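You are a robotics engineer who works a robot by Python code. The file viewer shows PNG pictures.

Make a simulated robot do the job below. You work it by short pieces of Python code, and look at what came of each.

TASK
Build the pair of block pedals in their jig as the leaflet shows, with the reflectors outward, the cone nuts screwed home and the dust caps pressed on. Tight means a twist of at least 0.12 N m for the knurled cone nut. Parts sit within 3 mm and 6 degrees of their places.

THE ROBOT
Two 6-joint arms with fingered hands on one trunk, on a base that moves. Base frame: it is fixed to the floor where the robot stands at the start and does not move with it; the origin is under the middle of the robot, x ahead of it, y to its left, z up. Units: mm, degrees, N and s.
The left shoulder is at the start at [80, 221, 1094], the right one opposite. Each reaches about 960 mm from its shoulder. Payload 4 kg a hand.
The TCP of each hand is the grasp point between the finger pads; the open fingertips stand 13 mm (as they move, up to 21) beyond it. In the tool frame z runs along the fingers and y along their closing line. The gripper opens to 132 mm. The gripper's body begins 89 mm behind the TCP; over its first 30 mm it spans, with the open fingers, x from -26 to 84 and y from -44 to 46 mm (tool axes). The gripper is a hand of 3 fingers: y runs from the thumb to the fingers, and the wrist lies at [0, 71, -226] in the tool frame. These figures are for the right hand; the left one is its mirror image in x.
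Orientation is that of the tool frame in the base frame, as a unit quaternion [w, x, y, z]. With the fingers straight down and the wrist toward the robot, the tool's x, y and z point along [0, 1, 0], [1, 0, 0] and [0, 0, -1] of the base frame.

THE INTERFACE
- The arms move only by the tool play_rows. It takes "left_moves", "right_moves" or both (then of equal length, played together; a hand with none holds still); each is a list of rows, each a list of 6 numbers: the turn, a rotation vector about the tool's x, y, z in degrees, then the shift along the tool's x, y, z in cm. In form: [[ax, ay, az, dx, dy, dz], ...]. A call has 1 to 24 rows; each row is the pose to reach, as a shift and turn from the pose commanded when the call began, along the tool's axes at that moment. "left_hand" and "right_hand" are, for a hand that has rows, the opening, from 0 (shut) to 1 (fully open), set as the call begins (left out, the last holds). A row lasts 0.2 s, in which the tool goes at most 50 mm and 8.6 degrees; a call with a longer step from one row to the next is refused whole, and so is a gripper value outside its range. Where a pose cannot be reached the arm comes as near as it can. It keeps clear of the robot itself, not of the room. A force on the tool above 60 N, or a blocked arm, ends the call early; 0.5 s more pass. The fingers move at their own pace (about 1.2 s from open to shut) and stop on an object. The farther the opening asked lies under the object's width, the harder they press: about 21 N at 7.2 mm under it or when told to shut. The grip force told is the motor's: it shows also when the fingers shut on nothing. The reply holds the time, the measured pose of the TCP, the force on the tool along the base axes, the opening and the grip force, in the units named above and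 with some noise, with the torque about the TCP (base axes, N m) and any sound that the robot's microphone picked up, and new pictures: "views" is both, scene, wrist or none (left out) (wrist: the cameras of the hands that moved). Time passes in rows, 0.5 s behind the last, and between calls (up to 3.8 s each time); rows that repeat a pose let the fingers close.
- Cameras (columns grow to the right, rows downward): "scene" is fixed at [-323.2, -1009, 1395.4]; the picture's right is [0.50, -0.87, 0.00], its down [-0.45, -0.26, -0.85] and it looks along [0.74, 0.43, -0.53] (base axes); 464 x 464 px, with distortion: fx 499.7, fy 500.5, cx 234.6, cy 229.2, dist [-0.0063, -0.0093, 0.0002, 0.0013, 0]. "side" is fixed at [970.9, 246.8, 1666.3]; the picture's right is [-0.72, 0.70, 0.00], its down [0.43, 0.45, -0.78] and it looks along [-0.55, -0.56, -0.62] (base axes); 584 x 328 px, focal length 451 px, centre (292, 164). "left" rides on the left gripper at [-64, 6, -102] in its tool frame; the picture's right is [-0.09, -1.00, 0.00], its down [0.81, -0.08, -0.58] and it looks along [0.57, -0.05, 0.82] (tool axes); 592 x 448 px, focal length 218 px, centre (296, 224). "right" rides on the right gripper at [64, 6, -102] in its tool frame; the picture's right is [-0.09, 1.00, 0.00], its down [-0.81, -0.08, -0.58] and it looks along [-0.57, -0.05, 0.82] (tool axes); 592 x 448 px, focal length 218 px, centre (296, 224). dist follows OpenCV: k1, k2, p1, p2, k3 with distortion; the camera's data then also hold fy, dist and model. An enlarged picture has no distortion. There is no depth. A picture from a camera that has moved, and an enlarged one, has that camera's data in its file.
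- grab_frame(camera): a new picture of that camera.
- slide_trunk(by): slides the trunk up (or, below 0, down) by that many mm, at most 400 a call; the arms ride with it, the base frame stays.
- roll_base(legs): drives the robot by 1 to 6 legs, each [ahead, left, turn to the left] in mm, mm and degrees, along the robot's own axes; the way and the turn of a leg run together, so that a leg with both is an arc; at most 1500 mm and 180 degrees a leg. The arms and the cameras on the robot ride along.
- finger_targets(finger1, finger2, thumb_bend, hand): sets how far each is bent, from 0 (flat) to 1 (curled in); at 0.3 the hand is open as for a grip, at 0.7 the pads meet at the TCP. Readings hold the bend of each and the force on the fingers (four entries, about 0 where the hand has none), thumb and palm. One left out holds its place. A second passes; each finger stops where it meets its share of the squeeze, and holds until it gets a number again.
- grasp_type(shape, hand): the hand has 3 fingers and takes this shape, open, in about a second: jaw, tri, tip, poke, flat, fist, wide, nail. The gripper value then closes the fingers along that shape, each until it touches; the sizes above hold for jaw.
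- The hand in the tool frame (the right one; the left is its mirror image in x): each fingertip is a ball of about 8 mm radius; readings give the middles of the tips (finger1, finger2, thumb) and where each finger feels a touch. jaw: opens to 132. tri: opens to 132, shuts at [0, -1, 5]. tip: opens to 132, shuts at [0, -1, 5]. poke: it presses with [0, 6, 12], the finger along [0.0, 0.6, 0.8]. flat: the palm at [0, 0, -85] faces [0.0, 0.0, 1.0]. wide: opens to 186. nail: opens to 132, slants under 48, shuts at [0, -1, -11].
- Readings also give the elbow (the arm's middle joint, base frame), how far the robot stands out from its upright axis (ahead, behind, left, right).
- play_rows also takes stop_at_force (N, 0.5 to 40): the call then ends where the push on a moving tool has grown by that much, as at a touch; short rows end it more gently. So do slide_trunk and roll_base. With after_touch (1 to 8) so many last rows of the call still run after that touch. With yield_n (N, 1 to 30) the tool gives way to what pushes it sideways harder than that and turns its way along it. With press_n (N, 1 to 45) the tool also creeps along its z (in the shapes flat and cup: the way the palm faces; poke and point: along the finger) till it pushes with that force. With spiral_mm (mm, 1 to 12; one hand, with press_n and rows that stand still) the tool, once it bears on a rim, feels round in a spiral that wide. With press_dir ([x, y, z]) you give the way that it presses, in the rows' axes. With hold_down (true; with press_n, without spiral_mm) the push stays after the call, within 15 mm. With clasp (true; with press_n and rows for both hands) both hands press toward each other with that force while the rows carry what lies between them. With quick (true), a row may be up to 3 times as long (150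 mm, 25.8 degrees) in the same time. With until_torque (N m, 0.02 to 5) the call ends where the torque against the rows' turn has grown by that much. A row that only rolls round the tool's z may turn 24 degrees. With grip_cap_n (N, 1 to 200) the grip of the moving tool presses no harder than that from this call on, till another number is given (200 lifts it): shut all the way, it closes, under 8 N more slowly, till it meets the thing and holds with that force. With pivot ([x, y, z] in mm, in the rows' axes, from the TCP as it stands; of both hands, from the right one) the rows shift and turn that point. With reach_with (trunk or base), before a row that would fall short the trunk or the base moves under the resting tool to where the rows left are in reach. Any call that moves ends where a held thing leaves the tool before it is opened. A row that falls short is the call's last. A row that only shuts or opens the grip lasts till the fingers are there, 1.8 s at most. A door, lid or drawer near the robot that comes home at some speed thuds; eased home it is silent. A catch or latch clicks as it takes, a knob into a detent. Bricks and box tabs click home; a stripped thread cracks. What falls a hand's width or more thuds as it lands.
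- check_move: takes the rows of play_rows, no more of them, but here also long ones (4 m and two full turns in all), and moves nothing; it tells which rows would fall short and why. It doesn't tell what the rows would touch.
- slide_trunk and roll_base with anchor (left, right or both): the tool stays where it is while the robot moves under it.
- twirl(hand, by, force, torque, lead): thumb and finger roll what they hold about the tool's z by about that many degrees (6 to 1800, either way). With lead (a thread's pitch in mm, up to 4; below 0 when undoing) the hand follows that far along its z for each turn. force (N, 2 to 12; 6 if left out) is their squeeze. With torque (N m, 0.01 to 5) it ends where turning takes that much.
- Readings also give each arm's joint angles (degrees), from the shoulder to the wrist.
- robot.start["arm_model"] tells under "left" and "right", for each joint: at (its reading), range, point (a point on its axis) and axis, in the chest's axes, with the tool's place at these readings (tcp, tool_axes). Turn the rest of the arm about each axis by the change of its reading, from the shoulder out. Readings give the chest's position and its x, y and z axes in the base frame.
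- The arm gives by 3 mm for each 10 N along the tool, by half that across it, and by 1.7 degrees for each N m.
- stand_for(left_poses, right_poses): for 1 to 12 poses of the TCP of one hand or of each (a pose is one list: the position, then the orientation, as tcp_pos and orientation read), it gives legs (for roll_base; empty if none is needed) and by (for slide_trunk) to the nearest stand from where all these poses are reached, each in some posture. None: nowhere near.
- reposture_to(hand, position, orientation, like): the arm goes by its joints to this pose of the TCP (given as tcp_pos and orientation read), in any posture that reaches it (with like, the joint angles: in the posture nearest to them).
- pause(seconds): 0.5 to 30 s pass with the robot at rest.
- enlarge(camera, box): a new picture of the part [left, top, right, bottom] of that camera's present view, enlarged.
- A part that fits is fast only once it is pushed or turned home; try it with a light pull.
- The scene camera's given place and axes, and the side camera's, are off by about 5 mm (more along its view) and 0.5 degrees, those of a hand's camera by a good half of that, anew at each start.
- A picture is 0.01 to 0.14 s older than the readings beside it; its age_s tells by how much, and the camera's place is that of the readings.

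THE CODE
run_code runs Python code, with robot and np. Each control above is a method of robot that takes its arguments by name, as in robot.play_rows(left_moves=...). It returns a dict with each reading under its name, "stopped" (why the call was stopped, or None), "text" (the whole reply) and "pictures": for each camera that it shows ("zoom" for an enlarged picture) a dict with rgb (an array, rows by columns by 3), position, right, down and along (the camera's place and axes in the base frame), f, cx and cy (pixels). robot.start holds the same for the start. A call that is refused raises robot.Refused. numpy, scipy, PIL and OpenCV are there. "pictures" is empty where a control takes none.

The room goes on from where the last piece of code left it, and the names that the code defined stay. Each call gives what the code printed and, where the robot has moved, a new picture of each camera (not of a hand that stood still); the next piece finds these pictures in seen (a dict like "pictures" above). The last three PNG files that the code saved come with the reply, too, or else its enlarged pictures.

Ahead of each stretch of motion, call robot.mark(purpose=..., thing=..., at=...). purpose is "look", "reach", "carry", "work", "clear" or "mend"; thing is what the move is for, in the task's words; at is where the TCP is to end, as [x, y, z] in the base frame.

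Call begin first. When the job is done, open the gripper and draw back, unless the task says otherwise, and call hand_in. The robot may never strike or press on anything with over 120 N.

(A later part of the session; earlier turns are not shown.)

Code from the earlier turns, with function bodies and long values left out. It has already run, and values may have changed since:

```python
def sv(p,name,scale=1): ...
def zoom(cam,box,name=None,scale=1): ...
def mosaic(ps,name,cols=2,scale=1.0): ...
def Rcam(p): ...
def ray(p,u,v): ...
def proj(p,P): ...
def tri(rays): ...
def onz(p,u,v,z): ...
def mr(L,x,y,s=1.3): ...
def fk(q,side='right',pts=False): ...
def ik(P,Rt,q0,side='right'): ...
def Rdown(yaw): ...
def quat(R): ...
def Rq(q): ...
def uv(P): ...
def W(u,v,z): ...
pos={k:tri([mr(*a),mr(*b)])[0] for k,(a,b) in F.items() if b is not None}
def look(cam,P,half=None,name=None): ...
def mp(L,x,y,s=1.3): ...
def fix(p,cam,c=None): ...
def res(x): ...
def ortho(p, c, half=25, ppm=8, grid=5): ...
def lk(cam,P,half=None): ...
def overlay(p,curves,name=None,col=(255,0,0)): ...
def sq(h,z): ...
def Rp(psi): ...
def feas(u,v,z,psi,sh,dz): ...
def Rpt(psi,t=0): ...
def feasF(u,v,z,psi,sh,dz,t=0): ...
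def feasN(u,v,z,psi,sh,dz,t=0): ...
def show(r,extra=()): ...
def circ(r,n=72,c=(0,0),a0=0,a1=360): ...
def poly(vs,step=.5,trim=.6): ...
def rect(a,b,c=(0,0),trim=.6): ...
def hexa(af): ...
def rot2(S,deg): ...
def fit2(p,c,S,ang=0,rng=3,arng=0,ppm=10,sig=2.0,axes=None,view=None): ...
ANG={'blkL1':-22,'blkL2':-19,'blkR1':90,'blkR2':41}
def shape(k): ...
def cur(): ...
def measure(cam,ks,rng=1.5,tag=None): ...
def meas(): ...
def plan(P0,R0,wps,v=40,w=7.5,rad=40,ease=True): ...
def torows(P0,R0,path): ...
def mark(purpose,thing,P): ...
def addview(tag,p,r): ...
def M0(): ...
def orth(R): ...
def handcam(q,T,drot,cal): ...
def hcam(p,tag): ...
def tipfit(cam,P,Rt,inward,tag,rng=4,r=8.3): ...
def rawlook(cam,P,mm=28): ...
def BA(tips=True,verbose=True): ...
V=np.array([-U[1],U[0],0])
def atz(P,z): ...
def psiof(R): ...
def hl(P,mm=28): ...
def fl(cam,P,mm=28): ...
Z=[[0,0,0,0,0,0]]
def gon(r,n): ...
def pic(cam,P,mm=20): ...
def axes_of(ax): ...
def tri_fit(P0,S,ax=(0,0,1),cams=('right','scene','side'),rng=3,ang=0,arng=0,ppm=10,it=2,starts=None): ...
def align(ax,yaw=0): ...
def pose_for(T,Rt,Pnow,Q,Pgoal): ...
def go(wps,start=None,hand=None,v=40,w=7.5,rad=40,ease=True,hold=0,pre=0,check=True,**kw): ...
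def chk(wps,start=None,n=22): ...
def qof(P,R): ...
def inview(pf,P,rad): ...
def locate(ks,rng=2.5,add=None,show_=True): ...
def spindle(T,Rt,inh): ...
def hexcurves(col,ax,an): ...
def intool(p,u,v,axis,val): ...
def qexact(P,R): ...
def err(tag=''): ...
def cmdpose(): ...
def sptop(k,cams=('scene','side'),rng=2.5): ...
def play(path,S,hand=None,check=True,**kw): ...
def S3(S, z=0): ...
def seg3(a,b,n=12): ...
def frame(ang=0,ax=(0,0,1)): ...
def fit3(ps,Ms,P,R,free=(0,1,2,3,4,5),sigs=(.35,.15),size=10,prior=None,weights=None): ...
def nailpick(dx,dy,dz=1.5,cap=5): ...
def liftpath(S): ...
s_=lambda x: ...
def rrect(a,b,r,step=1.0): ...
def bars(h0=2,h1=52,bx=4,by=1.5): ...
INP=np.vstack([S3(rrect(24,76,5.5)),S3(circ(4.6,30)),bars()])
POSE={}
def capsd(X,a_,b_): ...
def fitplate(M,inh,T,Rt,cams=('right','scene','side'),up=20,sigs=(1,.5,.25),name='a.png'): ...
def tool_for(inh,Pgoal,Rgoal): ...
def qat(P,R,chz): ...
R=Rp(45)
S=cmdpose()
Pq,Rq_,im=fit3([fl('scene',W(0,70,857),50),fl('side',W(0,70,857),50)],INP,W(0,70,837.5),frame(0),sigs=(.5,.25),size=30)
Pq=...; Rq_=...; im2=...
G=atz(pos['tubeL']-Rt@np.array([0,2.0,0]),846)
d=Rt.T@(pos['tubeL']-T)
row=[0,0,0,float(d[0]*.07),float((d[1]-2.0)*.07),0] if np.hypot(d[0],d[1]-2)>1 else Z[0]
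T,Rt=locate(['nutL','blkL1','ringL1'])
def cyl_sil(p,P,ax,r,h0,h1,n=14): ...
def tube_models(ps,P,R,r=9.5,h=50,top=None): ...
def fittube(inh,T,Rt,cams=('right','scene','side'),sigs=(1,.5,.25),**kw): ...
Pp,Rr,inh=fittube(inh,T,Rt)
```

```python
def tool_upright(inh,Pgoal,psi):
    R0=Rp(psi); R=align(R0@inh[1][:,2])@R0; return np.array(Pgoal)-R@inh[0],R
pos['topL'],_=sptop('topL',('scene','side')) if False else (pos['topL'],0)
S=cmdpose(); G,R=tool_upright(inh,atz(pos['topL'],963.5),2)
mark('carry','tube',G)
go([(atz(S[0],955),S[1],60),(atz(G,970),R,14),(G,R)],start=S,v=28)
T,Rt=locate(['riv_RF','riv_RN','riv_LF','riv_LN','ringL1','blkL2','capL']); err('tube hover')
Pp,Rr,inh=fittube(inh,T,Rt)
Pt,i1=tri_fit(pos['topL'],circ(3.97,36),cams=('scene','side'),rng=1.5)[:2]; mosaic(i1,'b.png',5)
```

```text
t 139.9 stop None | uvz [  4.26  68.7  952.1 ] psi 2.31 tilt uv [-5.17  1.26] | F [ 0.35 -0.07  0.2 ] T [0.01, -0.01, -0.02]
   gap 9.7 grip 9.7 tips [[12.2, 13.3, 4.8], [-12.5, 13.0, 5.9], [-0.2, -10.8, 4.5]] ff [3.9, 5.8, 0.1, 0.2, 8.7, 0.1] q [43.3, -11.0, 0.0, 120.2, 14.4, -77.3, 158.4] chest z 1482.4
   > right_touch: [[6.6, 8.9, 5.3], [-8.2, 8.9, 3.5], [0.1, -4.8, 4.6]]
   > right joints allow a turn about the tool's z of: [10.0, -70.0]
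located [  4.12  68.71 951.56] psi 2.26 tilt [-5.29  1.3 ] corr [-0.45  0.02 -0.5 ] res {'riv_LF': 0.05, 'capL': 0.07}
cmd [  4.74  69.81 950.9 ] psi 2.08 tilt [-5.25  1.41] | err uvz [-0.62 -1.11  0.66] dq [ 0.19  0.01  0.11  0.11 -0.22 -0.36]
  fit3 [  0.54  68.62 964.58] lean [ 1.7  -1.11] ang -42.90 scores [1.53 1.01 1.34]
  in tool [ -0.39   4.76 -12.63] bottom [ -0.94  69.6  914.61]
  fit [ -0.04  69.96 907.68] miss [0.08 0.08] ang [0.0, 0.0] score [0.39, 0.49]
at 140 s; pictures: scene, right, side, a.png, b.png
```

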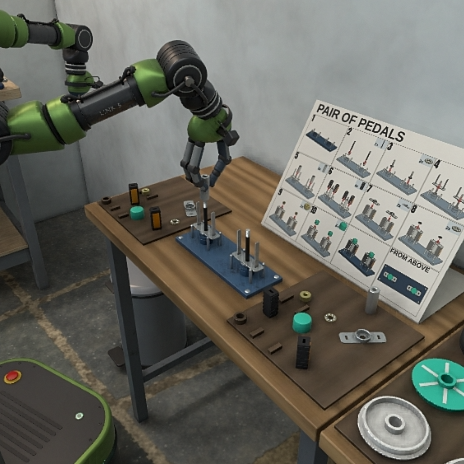

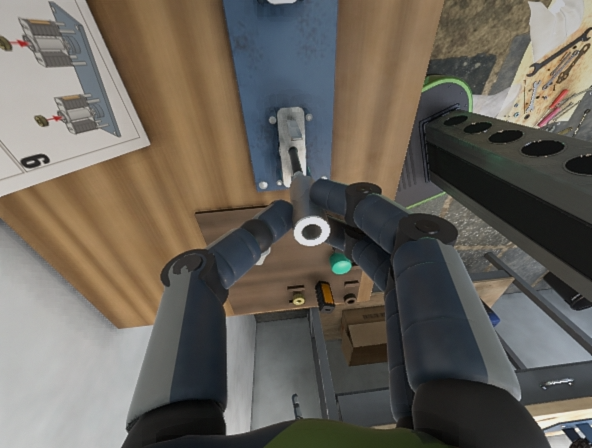

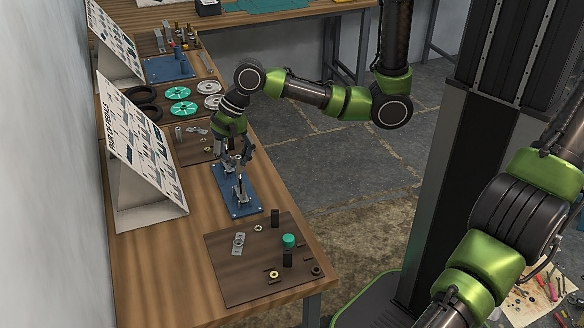

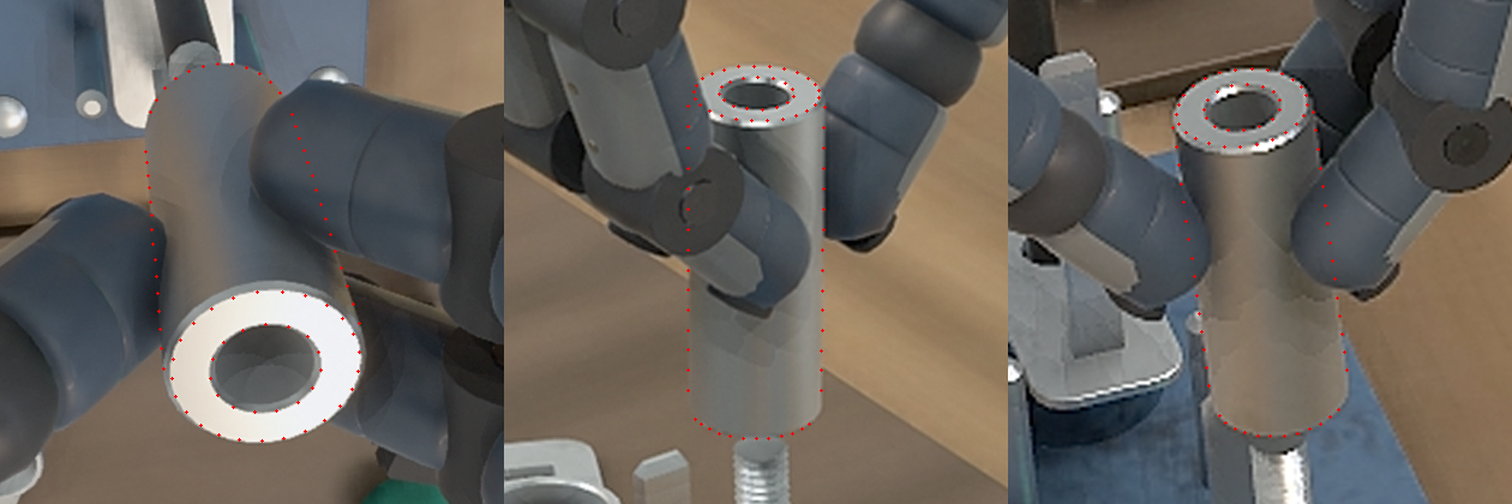

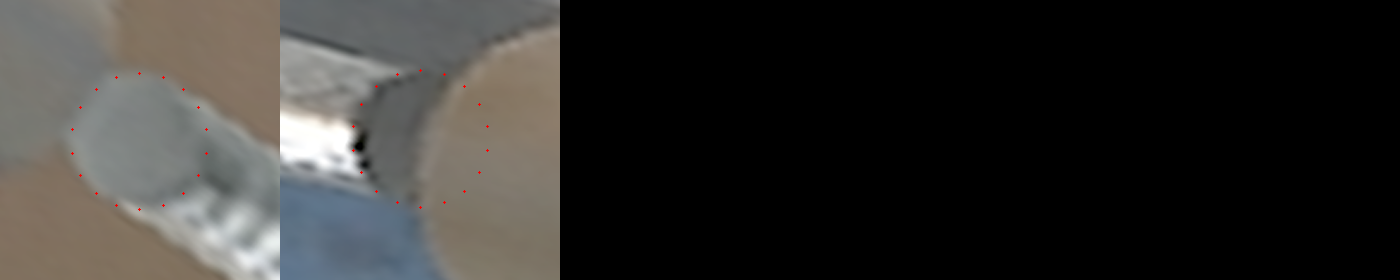

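```python
bot=Pp-50*Rr[:,2]; Q=align(Rr[:,2]); d=atz(pos['topL']-bot,0)*0.8
G,R=pose_for(T,Rt,bot,Q,bot+d+[0,0,-3.5])
path=plan(T,Rt,[(G,R)],v=2,w=1,ease=False); path+=plan(G,R,[(G+[0,0,-15],R)],v=3.5,ease=False)
r=play(path,(T,Rt),stop_at_force=2.5)
T,Rt=locate(['riv_RF','riv_RN','riv_LF','riv_LN','ringL1','blkL2','capL'])
Pp,Rr,inh=fittube(inh,T,Rt)
```

```text
t 141.9 stop None | uvz [  4.24  70.31 933.4 ] psi 2.19 tilt uv [-4.    0.11] | F [-0.31  0.74 -0.3 ] T [0.0, -0.01, -0.01]
   gap 9.7 grip 10.4 tips [[12.2, 13.3, 4.8], [-12.5, 13.0, 5.9], [-0.2, -10.8, 4.5]] ff [4.1, 5.8, 0.0, 0.0, 8.6, 0.1] q [42.4, -12.9, 0.0, 118.4, 13.8, -71.8, 157.8] chest z 1482.4
   > right_touch: [[6.5, 9.4, 5.2], [-8.1, 8.3, 3.9], [-0.4, -5.5, 3.7]]
   > right joints allow a turn about the tool's z of: [10.0, -70.0]
located [  3.98  70.55 932.49] psi 2.16 tilt [-3.83  0.07] corr [-0.56  0.38 -0.64] res {'riv_LF': 0.25, 'blkL2': 0.12, 'capL': 0.12}
  fit3 [  0.05  70.8  945.34] lean [0.42 0.02] ang -42.90 scores [1.63 1.17 1.29]
  in tool [ -0.45   4.77 -12.55] bottom [ -0.32  70.78 895.34]
at 142 s; pictures: scene, right, side, a.png
```

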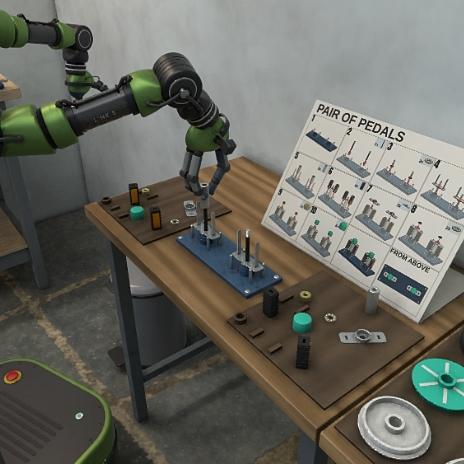

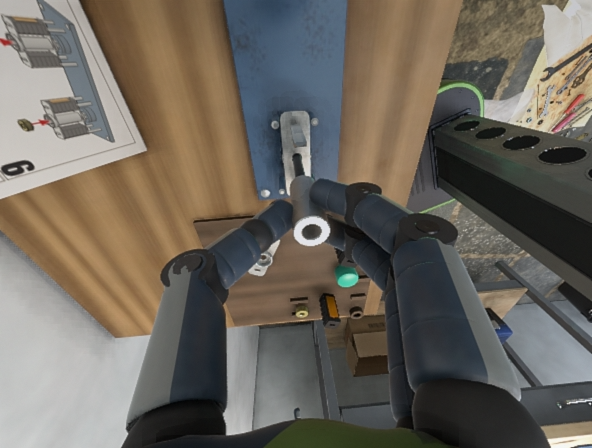

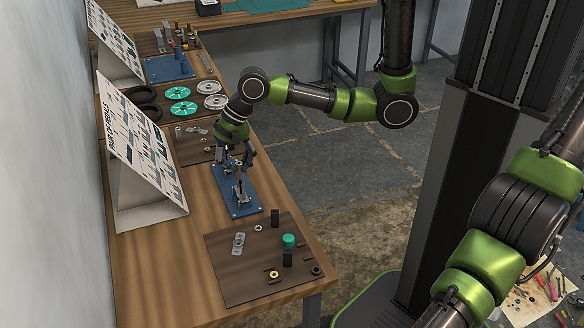

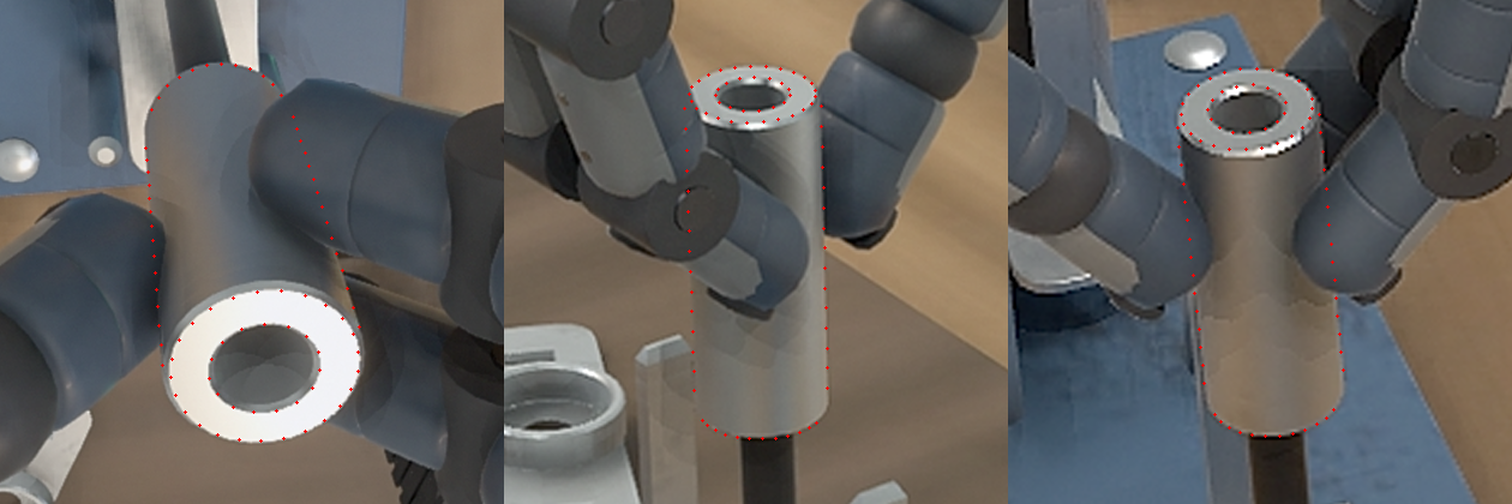

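```python
d=atz(pos['sockL']-(Pp-25*Rr[:,2]),0)*0.5
mark('carry','tube',T+[0,0,-57])
path=plan(T,Rt,[(T+d+[0,0,-50],Rt)],v=5,ease=False); path+=plan(*path[-1],[(T+d+[0,0,-59],Rt)],v=2.3,ease=False)
r=play(path,(T,Rt),stop_at_force=3)
T,Rt=locate(['riv_RF','riv_RN','riv_LF','riv_LN','ringL1','blkL2','capL'])
Pp,Rr,inh=fittube(inh,T,Rt)
if abs(Pp[2]-888.5)<1.5:
    S=cmdpose(); R=Rp(-20); G=pos['tubeR']-R@np.array([0,2.5,0]); mark('reach','tube',atz(G,846))
    go([(atz(S[0],950),Rp(2),25),(atz(G,935),R,45),(atz(G,878),R)],start=S,hand=0.24,pre=1,v=36)
    T,Rt=locate(['tubeR','ringR1','capR','nutR','blkR1']); err('tube hover')
    mosaic([hl(T,45),fl('scene',T,45)],'b.png',2)
```

```text
t 145.2 stop None | uvz [  5.72  71.69 874.9 ] psi 2.19 tilt uv [-3.85  0.15] | F [-0.29 -0.34  2.  ] T [0.02, -0.01, -0.01]
   gap 9.8 grip 9.6 tips [[12.2, 13.3, 4.8], [-12.5, 13.0, 5.9], [-0.2, -10.8, 4.5]] ff [4.5, 5.9, 0.1, 0.1, 8.7, 0.0] q [42.2, -13.4, 0.0, 109.3, 14.6, -62.5, 155.5] chest z 1482.5
   > right_touch: [[7.1, 8.8, 5.3], [-7.6, 8.6, 4.0], [0.1, -5.3, 4.3]]
   > right joints allow a turn about the tool's z of: [10.0, -90.0]
located [  5.14  71.43 875.22] psi 2.07 tilt [-3.9   0.19] corr [-0.86  0.09  0.09] res {'blkL2': 0.04, 'capL': 0.05}
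  fit3 [  1.35  71.63 888.79] lean [0.75 0.58] ang -43.00 scores [1.26 1.12 1.08]
  in tool [ -0.41   4.7  -13.27] bottom [  0.7   71.12 838.8 ]
t 150.0 stop None | uvz [ 107.32 -289.32  876.6 ] psi -20.08 tilt uv [0.24 0.09] | F [-0.05 -0.67  0.2 ] T [0.04, 0.01, 0.01]
   gap 32.6 grip 0.1 tips [[11.8, 23.5, 5.4], [-11.6, 24.0, 5.2], [-1.3, -25.5, 4.0]] ff [0.1, 0.1, 0.1, 0.0, 0.0, 0.0] q [72.2, 32.3, 0.0, 50.3, 25.2, -49.2, 139.5] chest z 1482.7
   > right joints allow a turn about the tool's z of: [20.0, -40.0]
located [ 107.56 -288.61  876.1 ] psi -19.87 tilt [0.09 0.07] corr [ 0.05  0.66 -0.6 ] res {'tubeR': 0.25, 'ringR1': 0.02, 'capR': 0.15, 'blkR1': 0.13}
cmd [ 107.89 -289.48  877.86] psi -19.99 tilt [-0.02  0.01] | err uvz [-0.34  0.87 -1.76] dq [ 0.03 -0.11 -0.14  0.34  0.18 -0.36]
at 150 s; pictures: scene, right, side, a.png, b.png
```

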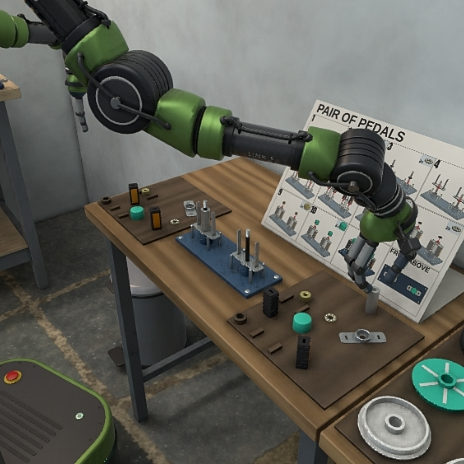

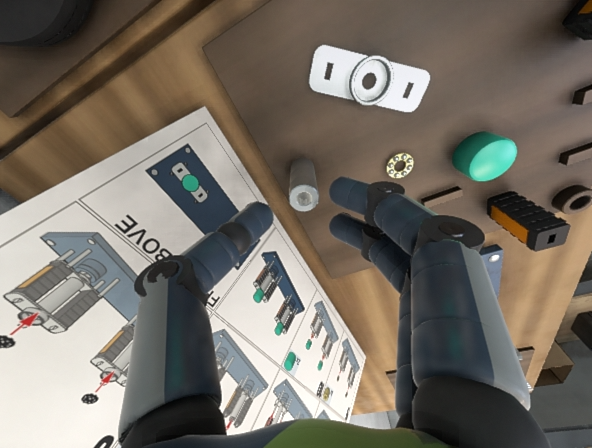

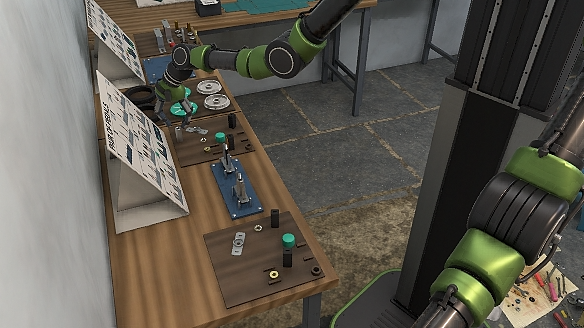

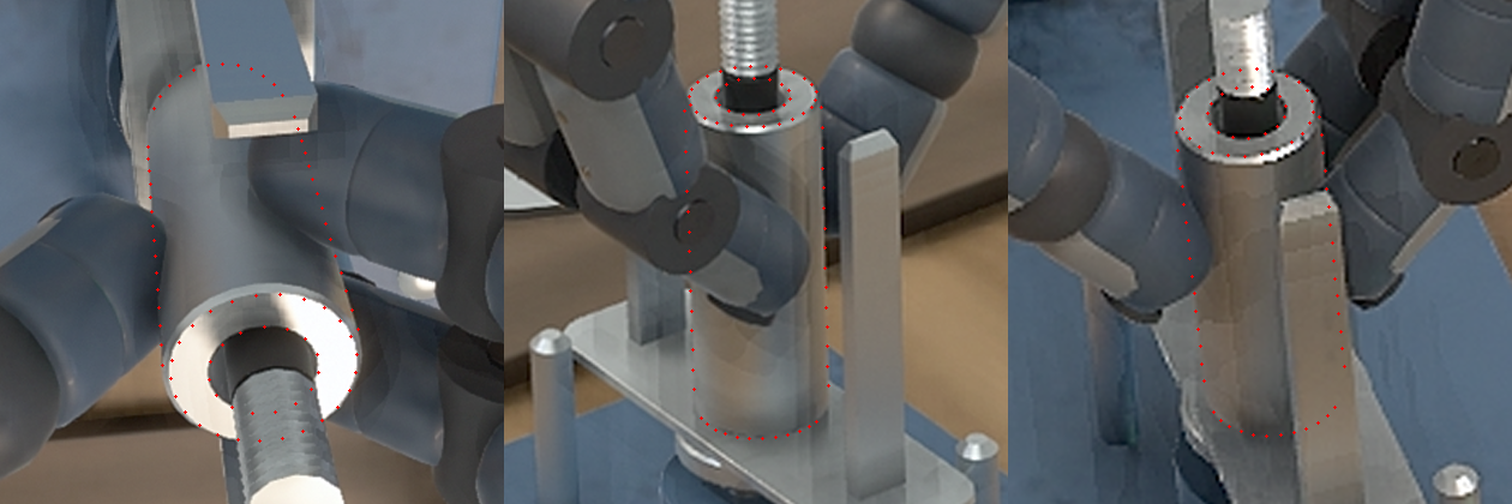

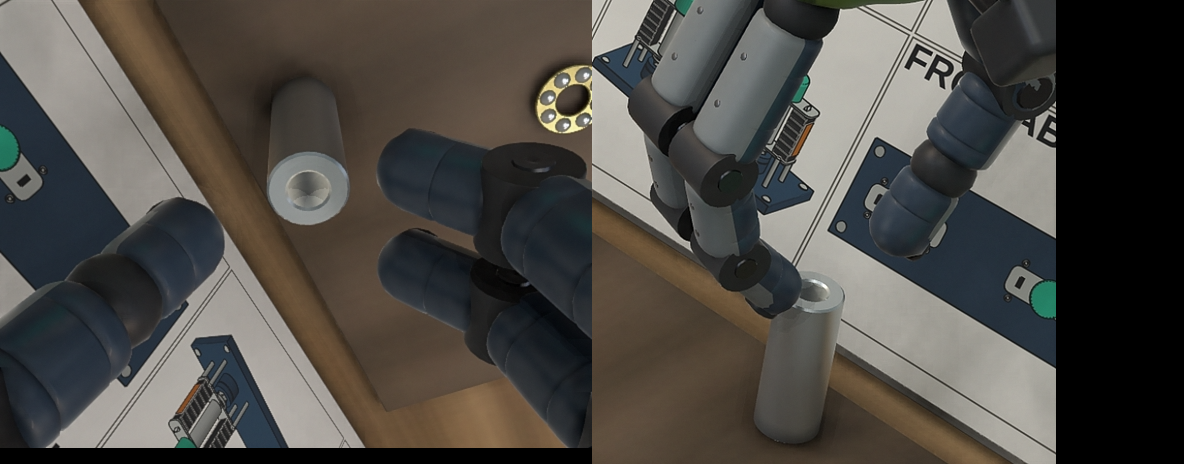

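```python
G=atz(pos['tubeR']-Rt@np.array([0,3.3,0]),846)
go([(atz(G,868),Rt,3),(G,Rt)],start=(T,Rt),v=10)
T,Rt=locate(['tubeR','ringR1','capR','blkR1']); d=Rt.T@(pos['tubeR']-T); print('tube in tool',d)
row=[0,0,0,float(d[0]*.07),float((d[1]-3.3)*.07),0] if np.hypot(d[0],d[1]-3.3)>1 else Z[0]
r=show(robot.play_rows(right_moves=[row]*(2 if row==Z[0] else 7),right_hand=0.0,grip_cap_n=10))
T,Rt=locate(['ringR1','capR','blkR1'])
inh=(Rt.T@(pos['tubeR']-T),Rt.T@frame())
Pp,Rr,inh=fittube(inh,T,Rt)
ff=r['right_finger forces']; assert min(ff[0],ff[1],ff[4])>2, 'not three touches'
S=cmdpose(); G,R=tool_upright(inh,atz(pos['topR'],963.5),0)
mark('carry','tube',G)
go([(atz(S[0],945)+0.15*atz(G-S[0],0),S[1],50),(atz(G,972),R,14),(G,R)],start=S,v=28)
T,Rt=locate(['riv_RF','riv_RN','riv_LF','riv_LN','nutR','blkR1']); err('tube hover')
Pp,Rr,inh=fittube(inh,T,Rt)
Pt,i1=tri_fit(pos['topR'],circ(3.97,36),cams=('scene','side'),rng=1.5)[:2]; mosaic(i1,'b.png',5)
```

```text
t 152.1 stop None | uvz [ 110.06 -290.45  847.3 ] psi -20.08 tilt uv [0.24 0.09] | F [-0.62 -0.58 -0.3 ] T [0.0, 0.0, 0.01]
   gap 32.6 grip 0.1 tips [[11.8, 23.5, 5.4], [-11.6, 24.0, 5.2], [-1.3, -25.5, 4.0]] ff [0.0, 0.1, 0.0, 0.0, 0.0, 0.0] q [72.1, 35.0, 0.0, 40.5, 28.3, -42.7, 135.1] chest z 1482.7
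   > right joints allow a turn about the tool's z of: [20.0, -30.0]
located [ 109.17 -289.47  846.89] psi -20.00 tilt [0.23 0.1 ] corr [-0.41  1.2  -0.43] res {'tubeR': 0.17, 'ringR1': 0.09, 'capR': 0.09}
tube in tool [ 0.26  3.61 -8.95]
t 153.9 stop None | uvz [ 109.9 -290.3  847.3] psi -20.08 tilt uv [0.24 0.09] | F [-0.33 -0.25  1.2 ] T [0.02, 0.02, 0.01]
   gap 11.3 grip 8.0 tips [[11.8, 13.9, 4.8], [-11.2, 14.2, 4.7], [0.3, -12.3, 3.7]] ff [3.7, 2.5, 0.0, 0.0, 5.5, 0.1] q [72.1, 35.0, 0.0, 40.5, 28.3, -42.8, 135.1] chest z 1482.7
   > right_mean force: [0.1, 0.03, 0.04]
   > right_touch: [[8.3, 9.3, 4.9], [-7.4, 8.8, 3.5], [-0.5, -4.4, 4.1]]
   > right joints allow a turn about the tool's z of: [20.0, -30.0]
located [ 109.35 -289.68  847.35] psi -19.98 tilt [0.19 0.1 ] corr [-0.23  0.73  0.03] res {'ringR1': 0.14, 'capR': 0.1}
  fit3 [ 104.42 -288.36  856.33] lean [-3.45 -0.58] ang -0.02 scores [0.94 0.9  1.13]
  in tool [ 0.42  5.06 -8.99] bottom [ 107.44 -287.86  806.42]
t 157.2 stop None | uvz [  3.33 -69.08 954.  ] psi -0.24 tilt uv [-2.96 -1.33] | F [-0.67  0.05 -1.6 ] T [-0.03, 0.03, -0.02]
   gap 10.9 grip 10.2 tips [[11.8, 13.9, 4.8], [-12.0, 12.6, 5.4], [0.3, -11.0, 3.1]] ff [4.7, 3.5, 0.1, 0.0, 7.3, 0.0] q [62.8, -2.6, 0.0, 112.0, 22.5, -79.5, 141.3] chest z 1483.0
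   > right_touch: [[7.7, 9.4, 4.7], [-6.8, 9.0, 4.5], [-0.2, -5.0, 4.6]]
   > right joints allow a turn about the tool's z of: [20.0, -60.0]
located [  4.33 -69.02 953.84] psi -0.28 tilt [-2.99 -1.26] corr [ 0.76 -0.3  -0.1 ] res {'riv_RF': 0.01, 'riv_LF': 0.01, 'riv_LN': 0.06}
cmd [  4.67 -70.   954.39] psi -0.03 tilt [-2.89 -1.55] | err uvz [-0.33  0.98 -0.55] dq [-0.02 -0.02 -0.05 -0.02 -0.04  0.38]
  fit3 [  0.28 -69.29 963.6 ] lean [0.4 0.8] ang 19.72 scores [1.46 1.08 1.51]
  in tool [ 0.5   4.56 -9.53] bottom [ -0.07 -69.99 913.61]
  fit [ -0.01 -69.94 907.68] miss [0.18 0.18] ang [0.0, 0.0] score [0.41, 0.35]
at 157 s; pictures: scene, right, side, a.png, b.png
```

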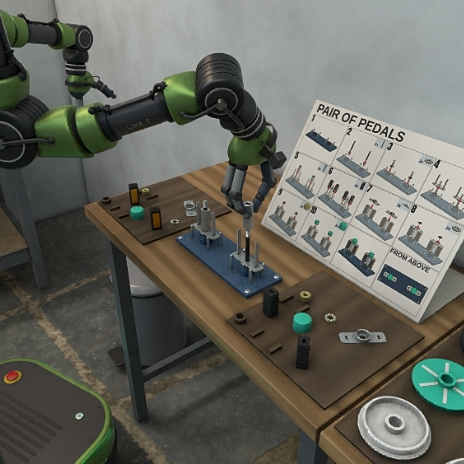

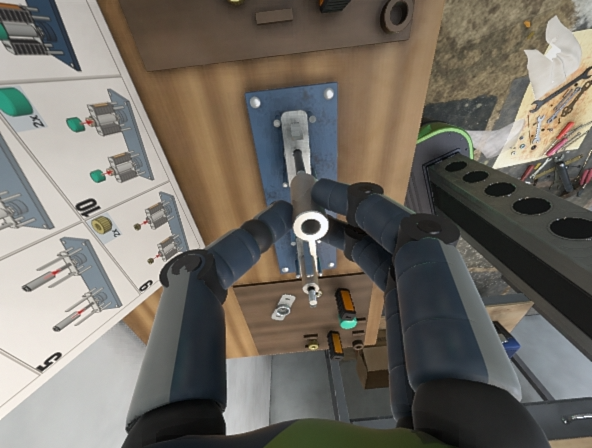

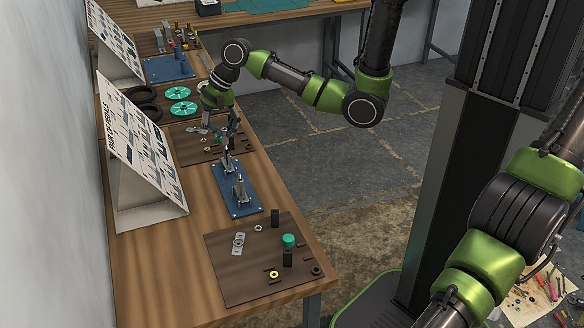

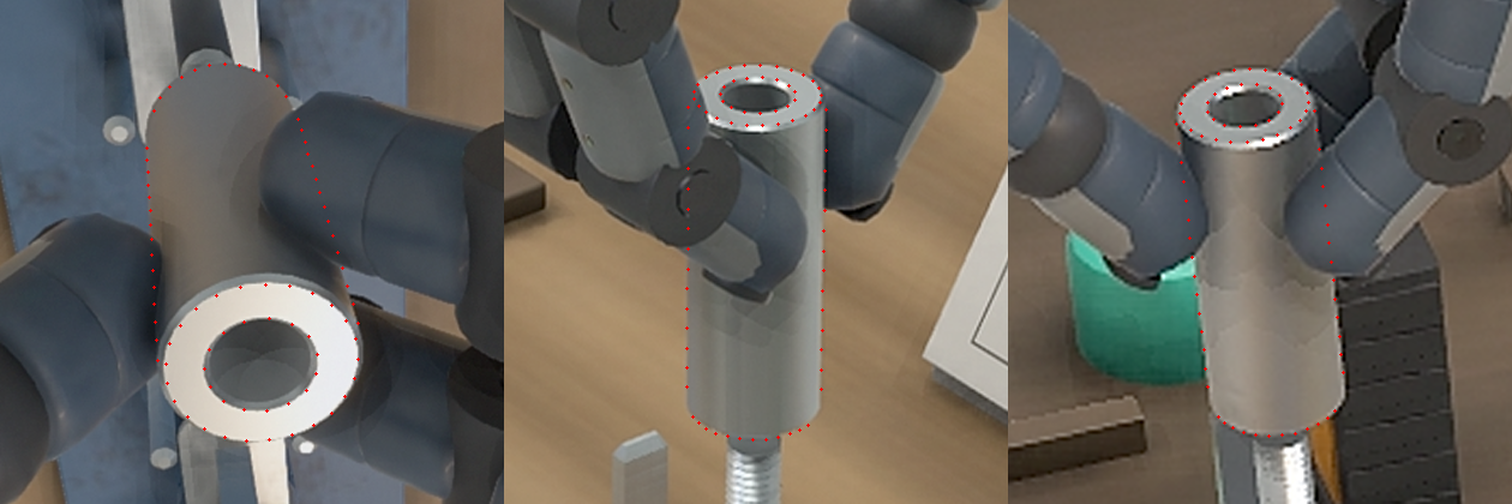

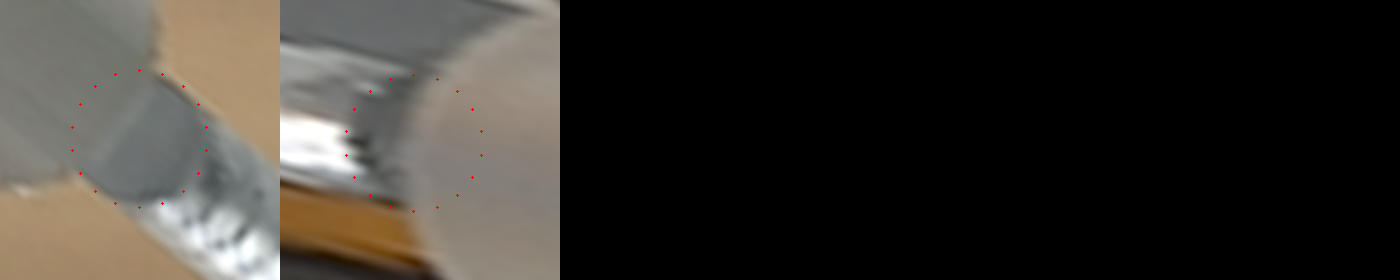

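```python
mark('carry','tube',T+[0,0,-75])
d=-0.3*V
path=plan(T,Rt,[(T+[0,0,-14],Rt)],v=3.5,ease=False); path+=plan(*path[-1],[(T+d+[0,0,-68],Rt)],v=5,ease=False); path+=plan(*path[-1],[(T+d+[0,0,-77.5],Rt)],v=2.4,ease=False)
r=play(path,(T,Rt),stop_at_force=3)
T,Rt=locate(['riv_RF','riv_RN','riv_LF','riv_LN'])
Pp,Rr,inh=fittube(inh,T,Rt)
ANG.update({'blkR2':42.6,'blkR1':90,'blkL1':-23.5,'blkL2':-19.7})
if abs(Pp[2]-888.5)<1.5:
    S=cmdpose(); R=Rp(42.6); G=pos['blkR2']-R@np.array([0,1,0]); mark('reach','rubber block',atz(G,846))
    go([(atz(S[0],945),Rp(2),25),(atz(G,925),R,40),(atz(G,878),R)],start=S,hand=0.25,pre=1,v=34)
    T,Rt=locate(['blkR2','ringR1','capR','nutR','blkR1']); err('block hover')
    mosaic([hl(T,45),fl('scene',T,45)],'b.png',2)
```

```text
t 161.9 stop stopped in row 19 (right hand): the force on the tool changed by as much as was asked; the commanded pose now lies on the row's line, as far along as the tool got | uvz [  5.31 -70.2  879.5 ] psi -0.39 tilt uv [-2.8  -1.29] | F [0.55 0.23 2.5 ] T [0.0, 0.03, -0.02]
   gap 11.8 grip 10.2 tips [[12.0, 13.5, 5.0], [-11.9, 11.5, 3.5], [0.5, -12.3, 3.1]] ff [6.0, 4.5, 0.0, 0.0, 8.9, 0.1] q [62.9, -3.9, 0.0, 100.7, 24.0, -67.8, 136.1] chest z 1483.0
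   > right_touch: [[8.2, 9.5, 3.8], [-7.2, 7.6, 3.5], [-0.1, -5.6, 3.5]]
   > right joints allow a turn about the tool's z of: [20.0, -80.0]
   > stopped in row 19 (right hand): the force on the tool changed by as much as was asked; the commanded pose now lies on the row's line, as far along as the tool got
located [  4.26 -69.81 878.58] psi -0.29 tilt [-2.9  -1.33] corr [-0.83  0.57 -0.69] res {'riv_RF': 0.14, 'riv_RN': 0.07, 'riv_LF': 0.04, 'riv_LN': 0.08}
  fit3 [  0.83 -70.17 888.79] lean [1.34 0.09] ang 19.73 scores [1.17 1.02 1.2 ]
  in tool [  0.61   3.94 -10.01] bottom [ -0.33 -70.25 838.8 ]
t 165.9 stop None | uvz [ -76.16 -302.46  879.1 ] psi 42.59 tilt uv [-0.09  0.14] | F [ 1.12 -0.08  0.2 ] T [0.01, 0.01, -0.02]
   gap 33.5 grip 0.1 tips [[12.0, 25.2, 5.3], [-11.2, 24.2, 5.9], [0.3, -26.1, 4.8]] ff [0.0, 0.1, 0.0, 0.0, 0.0, 0.1] q [91.6, 29.3, 0.0, 55.7, 37.4, -99.9, 69.9] chest z 1481.8
   > right joints allow a turn about the tool's z of: [90.0, -250.0]
located [ -77.22 -302.37  879.53] psi 42.70 tilt [-0.12  0.11] corr [-0.98  0.09  0.26] res {'blkR2': 0.25, 'ringR1': 0.19, 'capR': 0.15, 'nutR': 0.1}
cmd [ -77.3  -303.74  878.33] psi 42.61 tilt [ 0.   -0.01] | err uvz [0.08 1.37 1.19] dq [-0.09 -0.17  0.49 -0.02 -0.37  0.29]
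at 166 s; pictures: scene, right, side, a.png, b.png
```

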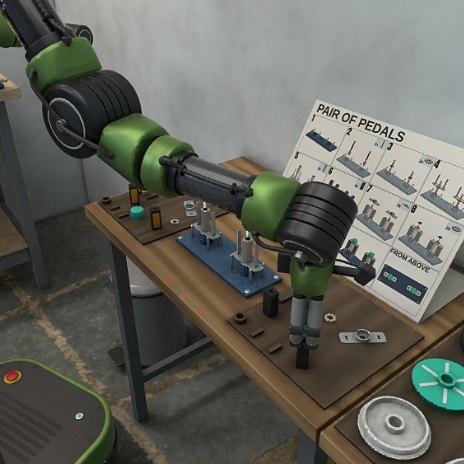

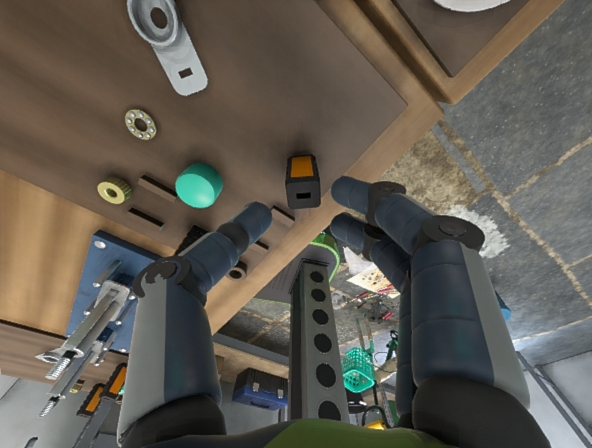

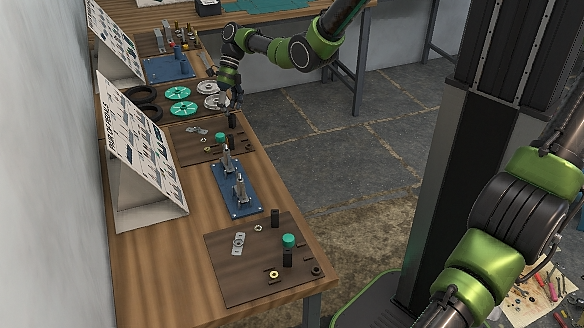

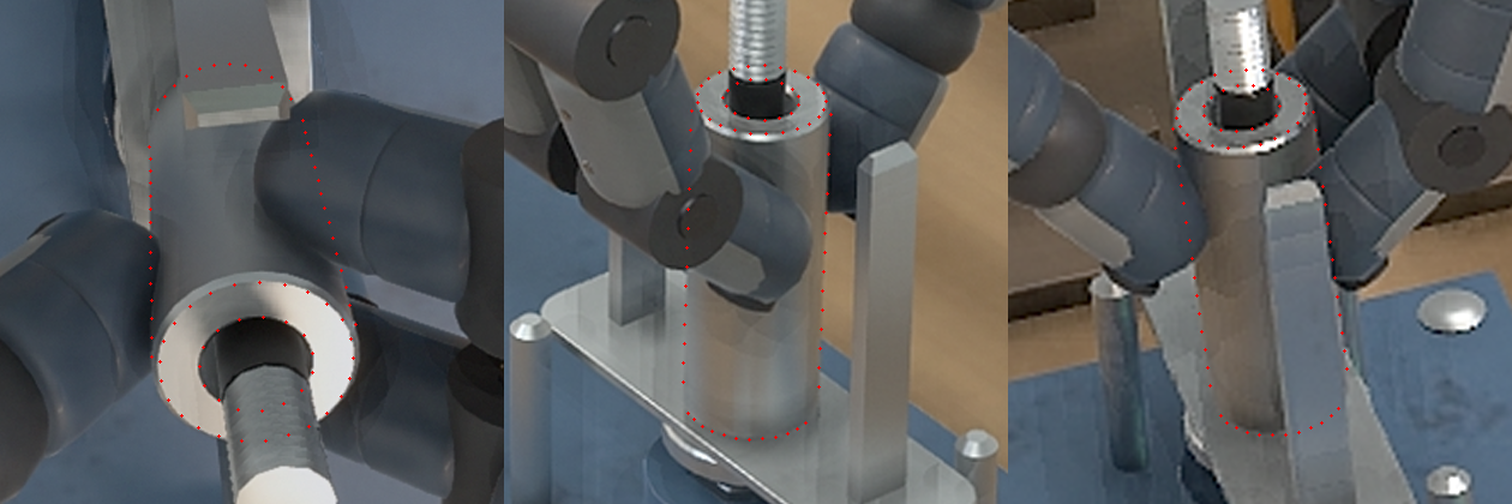

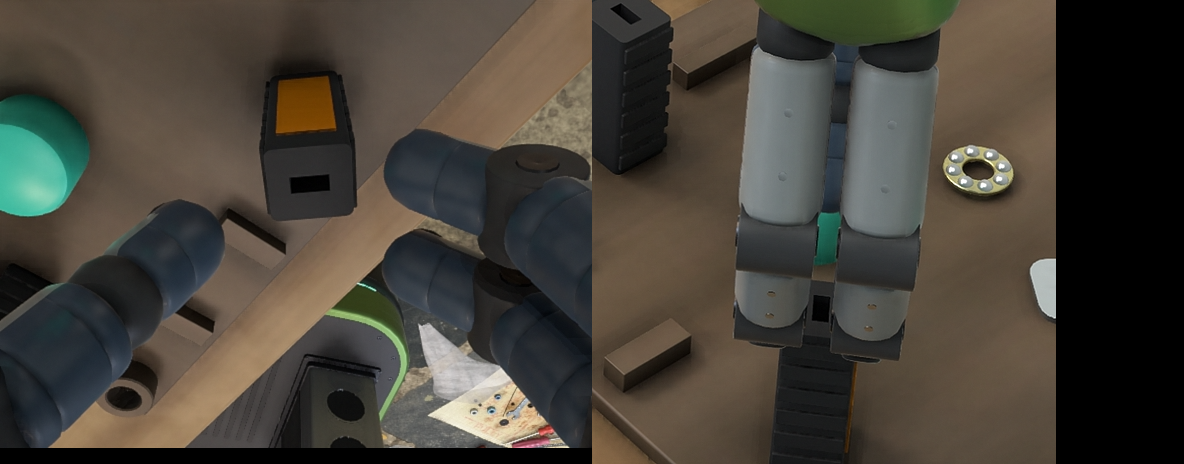

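```python
ph=hl(T,45); Rb=frame(42.6); Pb=pos['blkR2']
def onplane(p,u,v,P,R,axis,val):
    o,d=ray(p,u,v); o=R.T@(o-P); d=R.T@d; return o+d*(val-o[axis])/d[axis]
for yv in(-9.5,-10.3): print([onplane(ph,u_,v_,Pb,Rb,1,yv) for u_,v_ in((276,134),(337,130),(279,80),(328,76))])
G=atz(pos['blkR2']-Rt@np.array([0,1.2,0]),846)
go([(atz(G,868),Rt,3),(G,Rt)],start=(T,Rt),v=10)
T,Rt=locate(['blkR2','ringR1','capR','nutR']); d=Rt.T@(pos['blkR2']-T); print('block in tool',d)
row=[0,0,0,float(d[0]*.07),float((d[1]-1.2)*.07),0] if np.hypot(d[0],d[1]-1.2)>1 else Z[0]
r=show(robot.play_rows(right_moves=[row]*(3 if row==Z[0] else 8),right_hand=0.0,grip_cap_n=10))
T,Rt=locate(['ringR1','capR','nutR'])
mosaic([hl(T,35),fl('scene',T,35),fl('side',T,35)],'b.png',3)
```

```text
[array([ 7.18, -9.5 , -7.63]), array([-7.06, -9.5 , -6.92]), array([  7.02,  -9.5 , -45.04]), array([ -6.94,  -9.5 , -44.65])]
[array([  7.06, -10.3 ,  -5.79]), array([ -6.98, -10.3 ,  -5.09]), array([  6.91, -10.3 , -42.68]), array([ -6.86, -10.3 , -42.29])]
t 167.6 stop None | uvz [ -77.61 -304.69  844.8 ] psi 42.59 tilt uv [-0.09  0.14] | F [1.04 0.11 0.1 ] T [-0.02, 0.0, 0.03]
   gap 33.5 grip 0.1 tips [[12.0, 25.2, 5.3], [-11.2, 24.2, 5.9], [0.3, -26.1, 4.8]] ff [0.1, 0.0, 0.1, 0.1, 0.0, 0.0] q [91.7, 31.9, 0.0, 45.3, 36.9, -93.8, 65.2] chest z 1481.7
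   > right joints allow a turn about the tool's z of: [100.0, -40.0]
located [ -77.26 -304.41  844.7 ] psi 42.64 tilt [-0.06  0.23] corr [ 0.1   0.23 -0.19] res {'blkR2': 0.1, 'ringR1': 0.15, 'capR': 0.12, 'nutR': 0.06}
block in tool [ -0.5    0.47 -10.99]
t 169.2 stop None | uvz [ -77.45 -304.84  844.8 ] psi 42.59 tilt uv [-0.09  0.14] | F [-0.04 -1.21 -0.9 ] T [-0.02, -0.01, 0.02]
   gap 20.8 grip 10.0 tips [[10.9, 15.7, 5.4], [-12.5, 16.0, 5.3], [-0.7, -17.9, 3.3]] ff [4.0, 3.8, 0.0, 0.0, 7.8, 0.0] q [91.7, 31.9, 0.0, 45.3, 36.9, -93.7, 65.2] chest z 1481.7
   > right_mean force: [-0.08, -0.24, 0.0]
   > right_touch: [[8.8, 11.1, 4.9], [-10.9, 9.8, 4.7], [0.4, -10.6, 3.0]]
   > right joints allow a turn about the tool's z of: [100.0, -40.0]
located [ -77.17 -304.59  844.63] psi 42.63 tilt [-0.05  0.19] corr [ 0.02  0.22 -0.25] res {'ringR1': 0.14, 'capR': 0.08, 'nutR': 0.07}
at 169 s; pictures: scene, right, side, b.png
```

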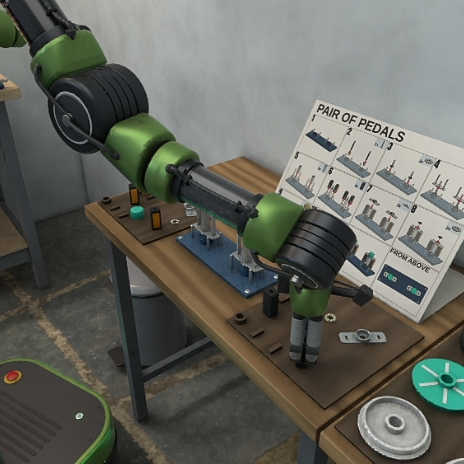

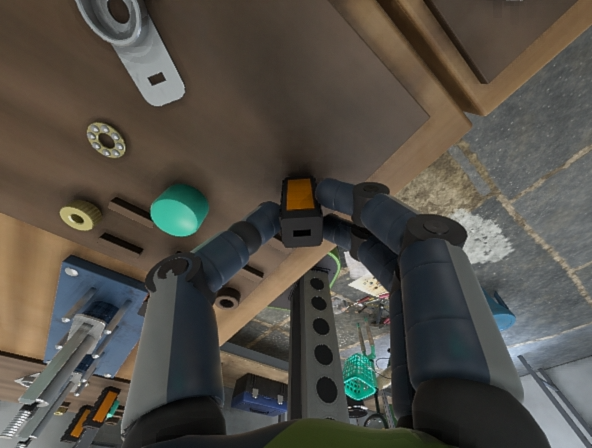

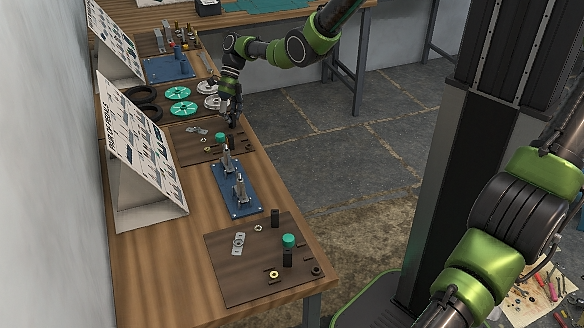

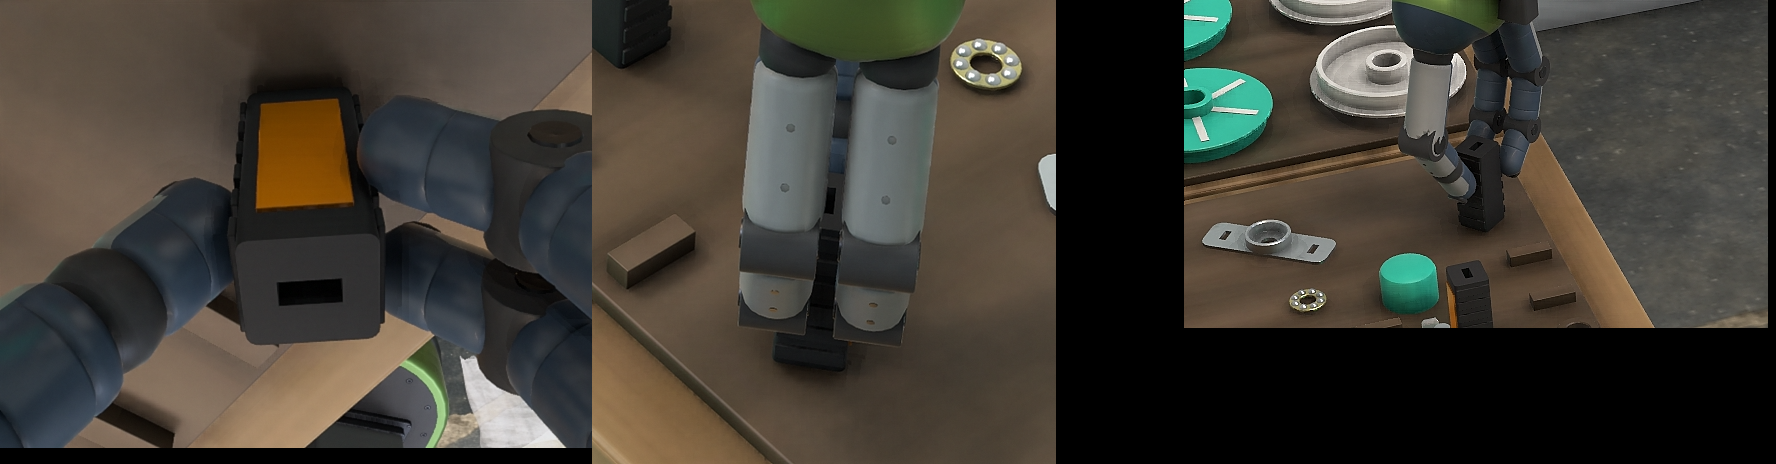

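```python
def block_models(ps,P,R):
    Ms=[]
    for p in ps:
        c=R.T@(p['position']-P)
        M=[S3(rrect(20,19,2,step=.8)),S3(rect(9.2,4.2,trim=.4))]
        if c[1]<-25:
            y=-10.0; M+=[seg3((7,y,-6.5),(7,y,-43),24),seg3((-7,y,-6.5),(-7,y,-43),24),seg3((-6,y,-6.1),(6,y,-6.1),14),seg3((-6,y,-43.6),(6,y,-43.6),14)]
        if abs(c[1])>25: y=9.5*np.sign(c[1]); M.append(seg3((-8,y,-50),(8,y,-50),16))
        if abs(c[0])>25: x=10*np.sign(c[0]); M.append(seg3((x,-7.5,-50),(x,7.5,-50),16))
        O=np.vstack([rrect(20,19,2,step=.8)[:,:2],[[11,8],[11,-8],[-11,8],[-11,-8]]]); a=np.arctan2(c[0]*(O[:,1]-c[1])-c[1]*(O[:,0]-c[0]),-(c[0]*(O[:,0]-c[0])+c[1]*(O[:,1]-c[1])))
        for i in(a.argmin(),a.argmax()): M.append(seg3((*O[i],-3),(*O[i],-47),26))
        Ms.append(np.vstack(M))
    return Ms
def fitblock(inh,T,Rt,cams=('right','scene','side'),sigs=(1,.5,.25)):
    P0=T+Rt@inh[0]; R0=Rt@inh[1]; pp=[pic(c,P0-[0,0,20],40) for c in cams]
    Pp,Rr,im=fit3(pp,block_models(pp,P0,R0),P0,R0,sigs=sigs,size=25); mosaic(im,'a.png',3,1.2); print('  in tool',Rt.T@(Pp-T),'bottom',uv(Pp-50*Rr[:,2])); return Pp,Rr,(Rt.T@(Pp-T),Rt.T@Rr)
inh=(Rt.T@(pos['blkR2']-T),Rt.T@frame(42.6))
Pp,Rr,inh=fitblock(inh,T,Rt)
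def tipring(y): return np.vstack([S3(rect(5.8,1.2,(0,y),trim=.2),55.5),S3(rect(8,3,(0,y)),53.5)])
INP2=np.vstack([S3(rrect(24,76,5.5)),bars()])
def fitbase(k,cams=('scene','side'),name='b.png',M=None):
    P0,R0=POSE[k]; pp=[pic(c,P0+[0,0,20],50) for c in cams]
    Pq,Rq_,im=fit3(pp,INP2 if M is None else M,P0,R0,sigs=(.6,.3),size=30); POSE[k]=(Pq,Rq_); mosaic(im,name,3,1.2)
    print('  bar tops',uv(Pq+Rq_@[0,-27,55.5]),uv(Pq+Rq_@[0,27,55.5])); return Pq,Rq_
fitbase('plR')
```

```text
fit3 [ -77.65 -303.78  856.62] lean [-0.45 -0.8 ] ang 41.14 scores [1.5 0.5 1.1]
  in tool [ -0.96  -0.22 -11.99] bottom [ -77.26 -303.08  806.62]
  fit3 [  0.41 -69.91 838.45] lean [0.34 0.12] ang -0.47 scores [0.83 0.92]
  bar tops [  0.52 -96.79 894.  ] [  0.95 -42.8  893.89]
at 169 s; pictures: a.png, b.png
```

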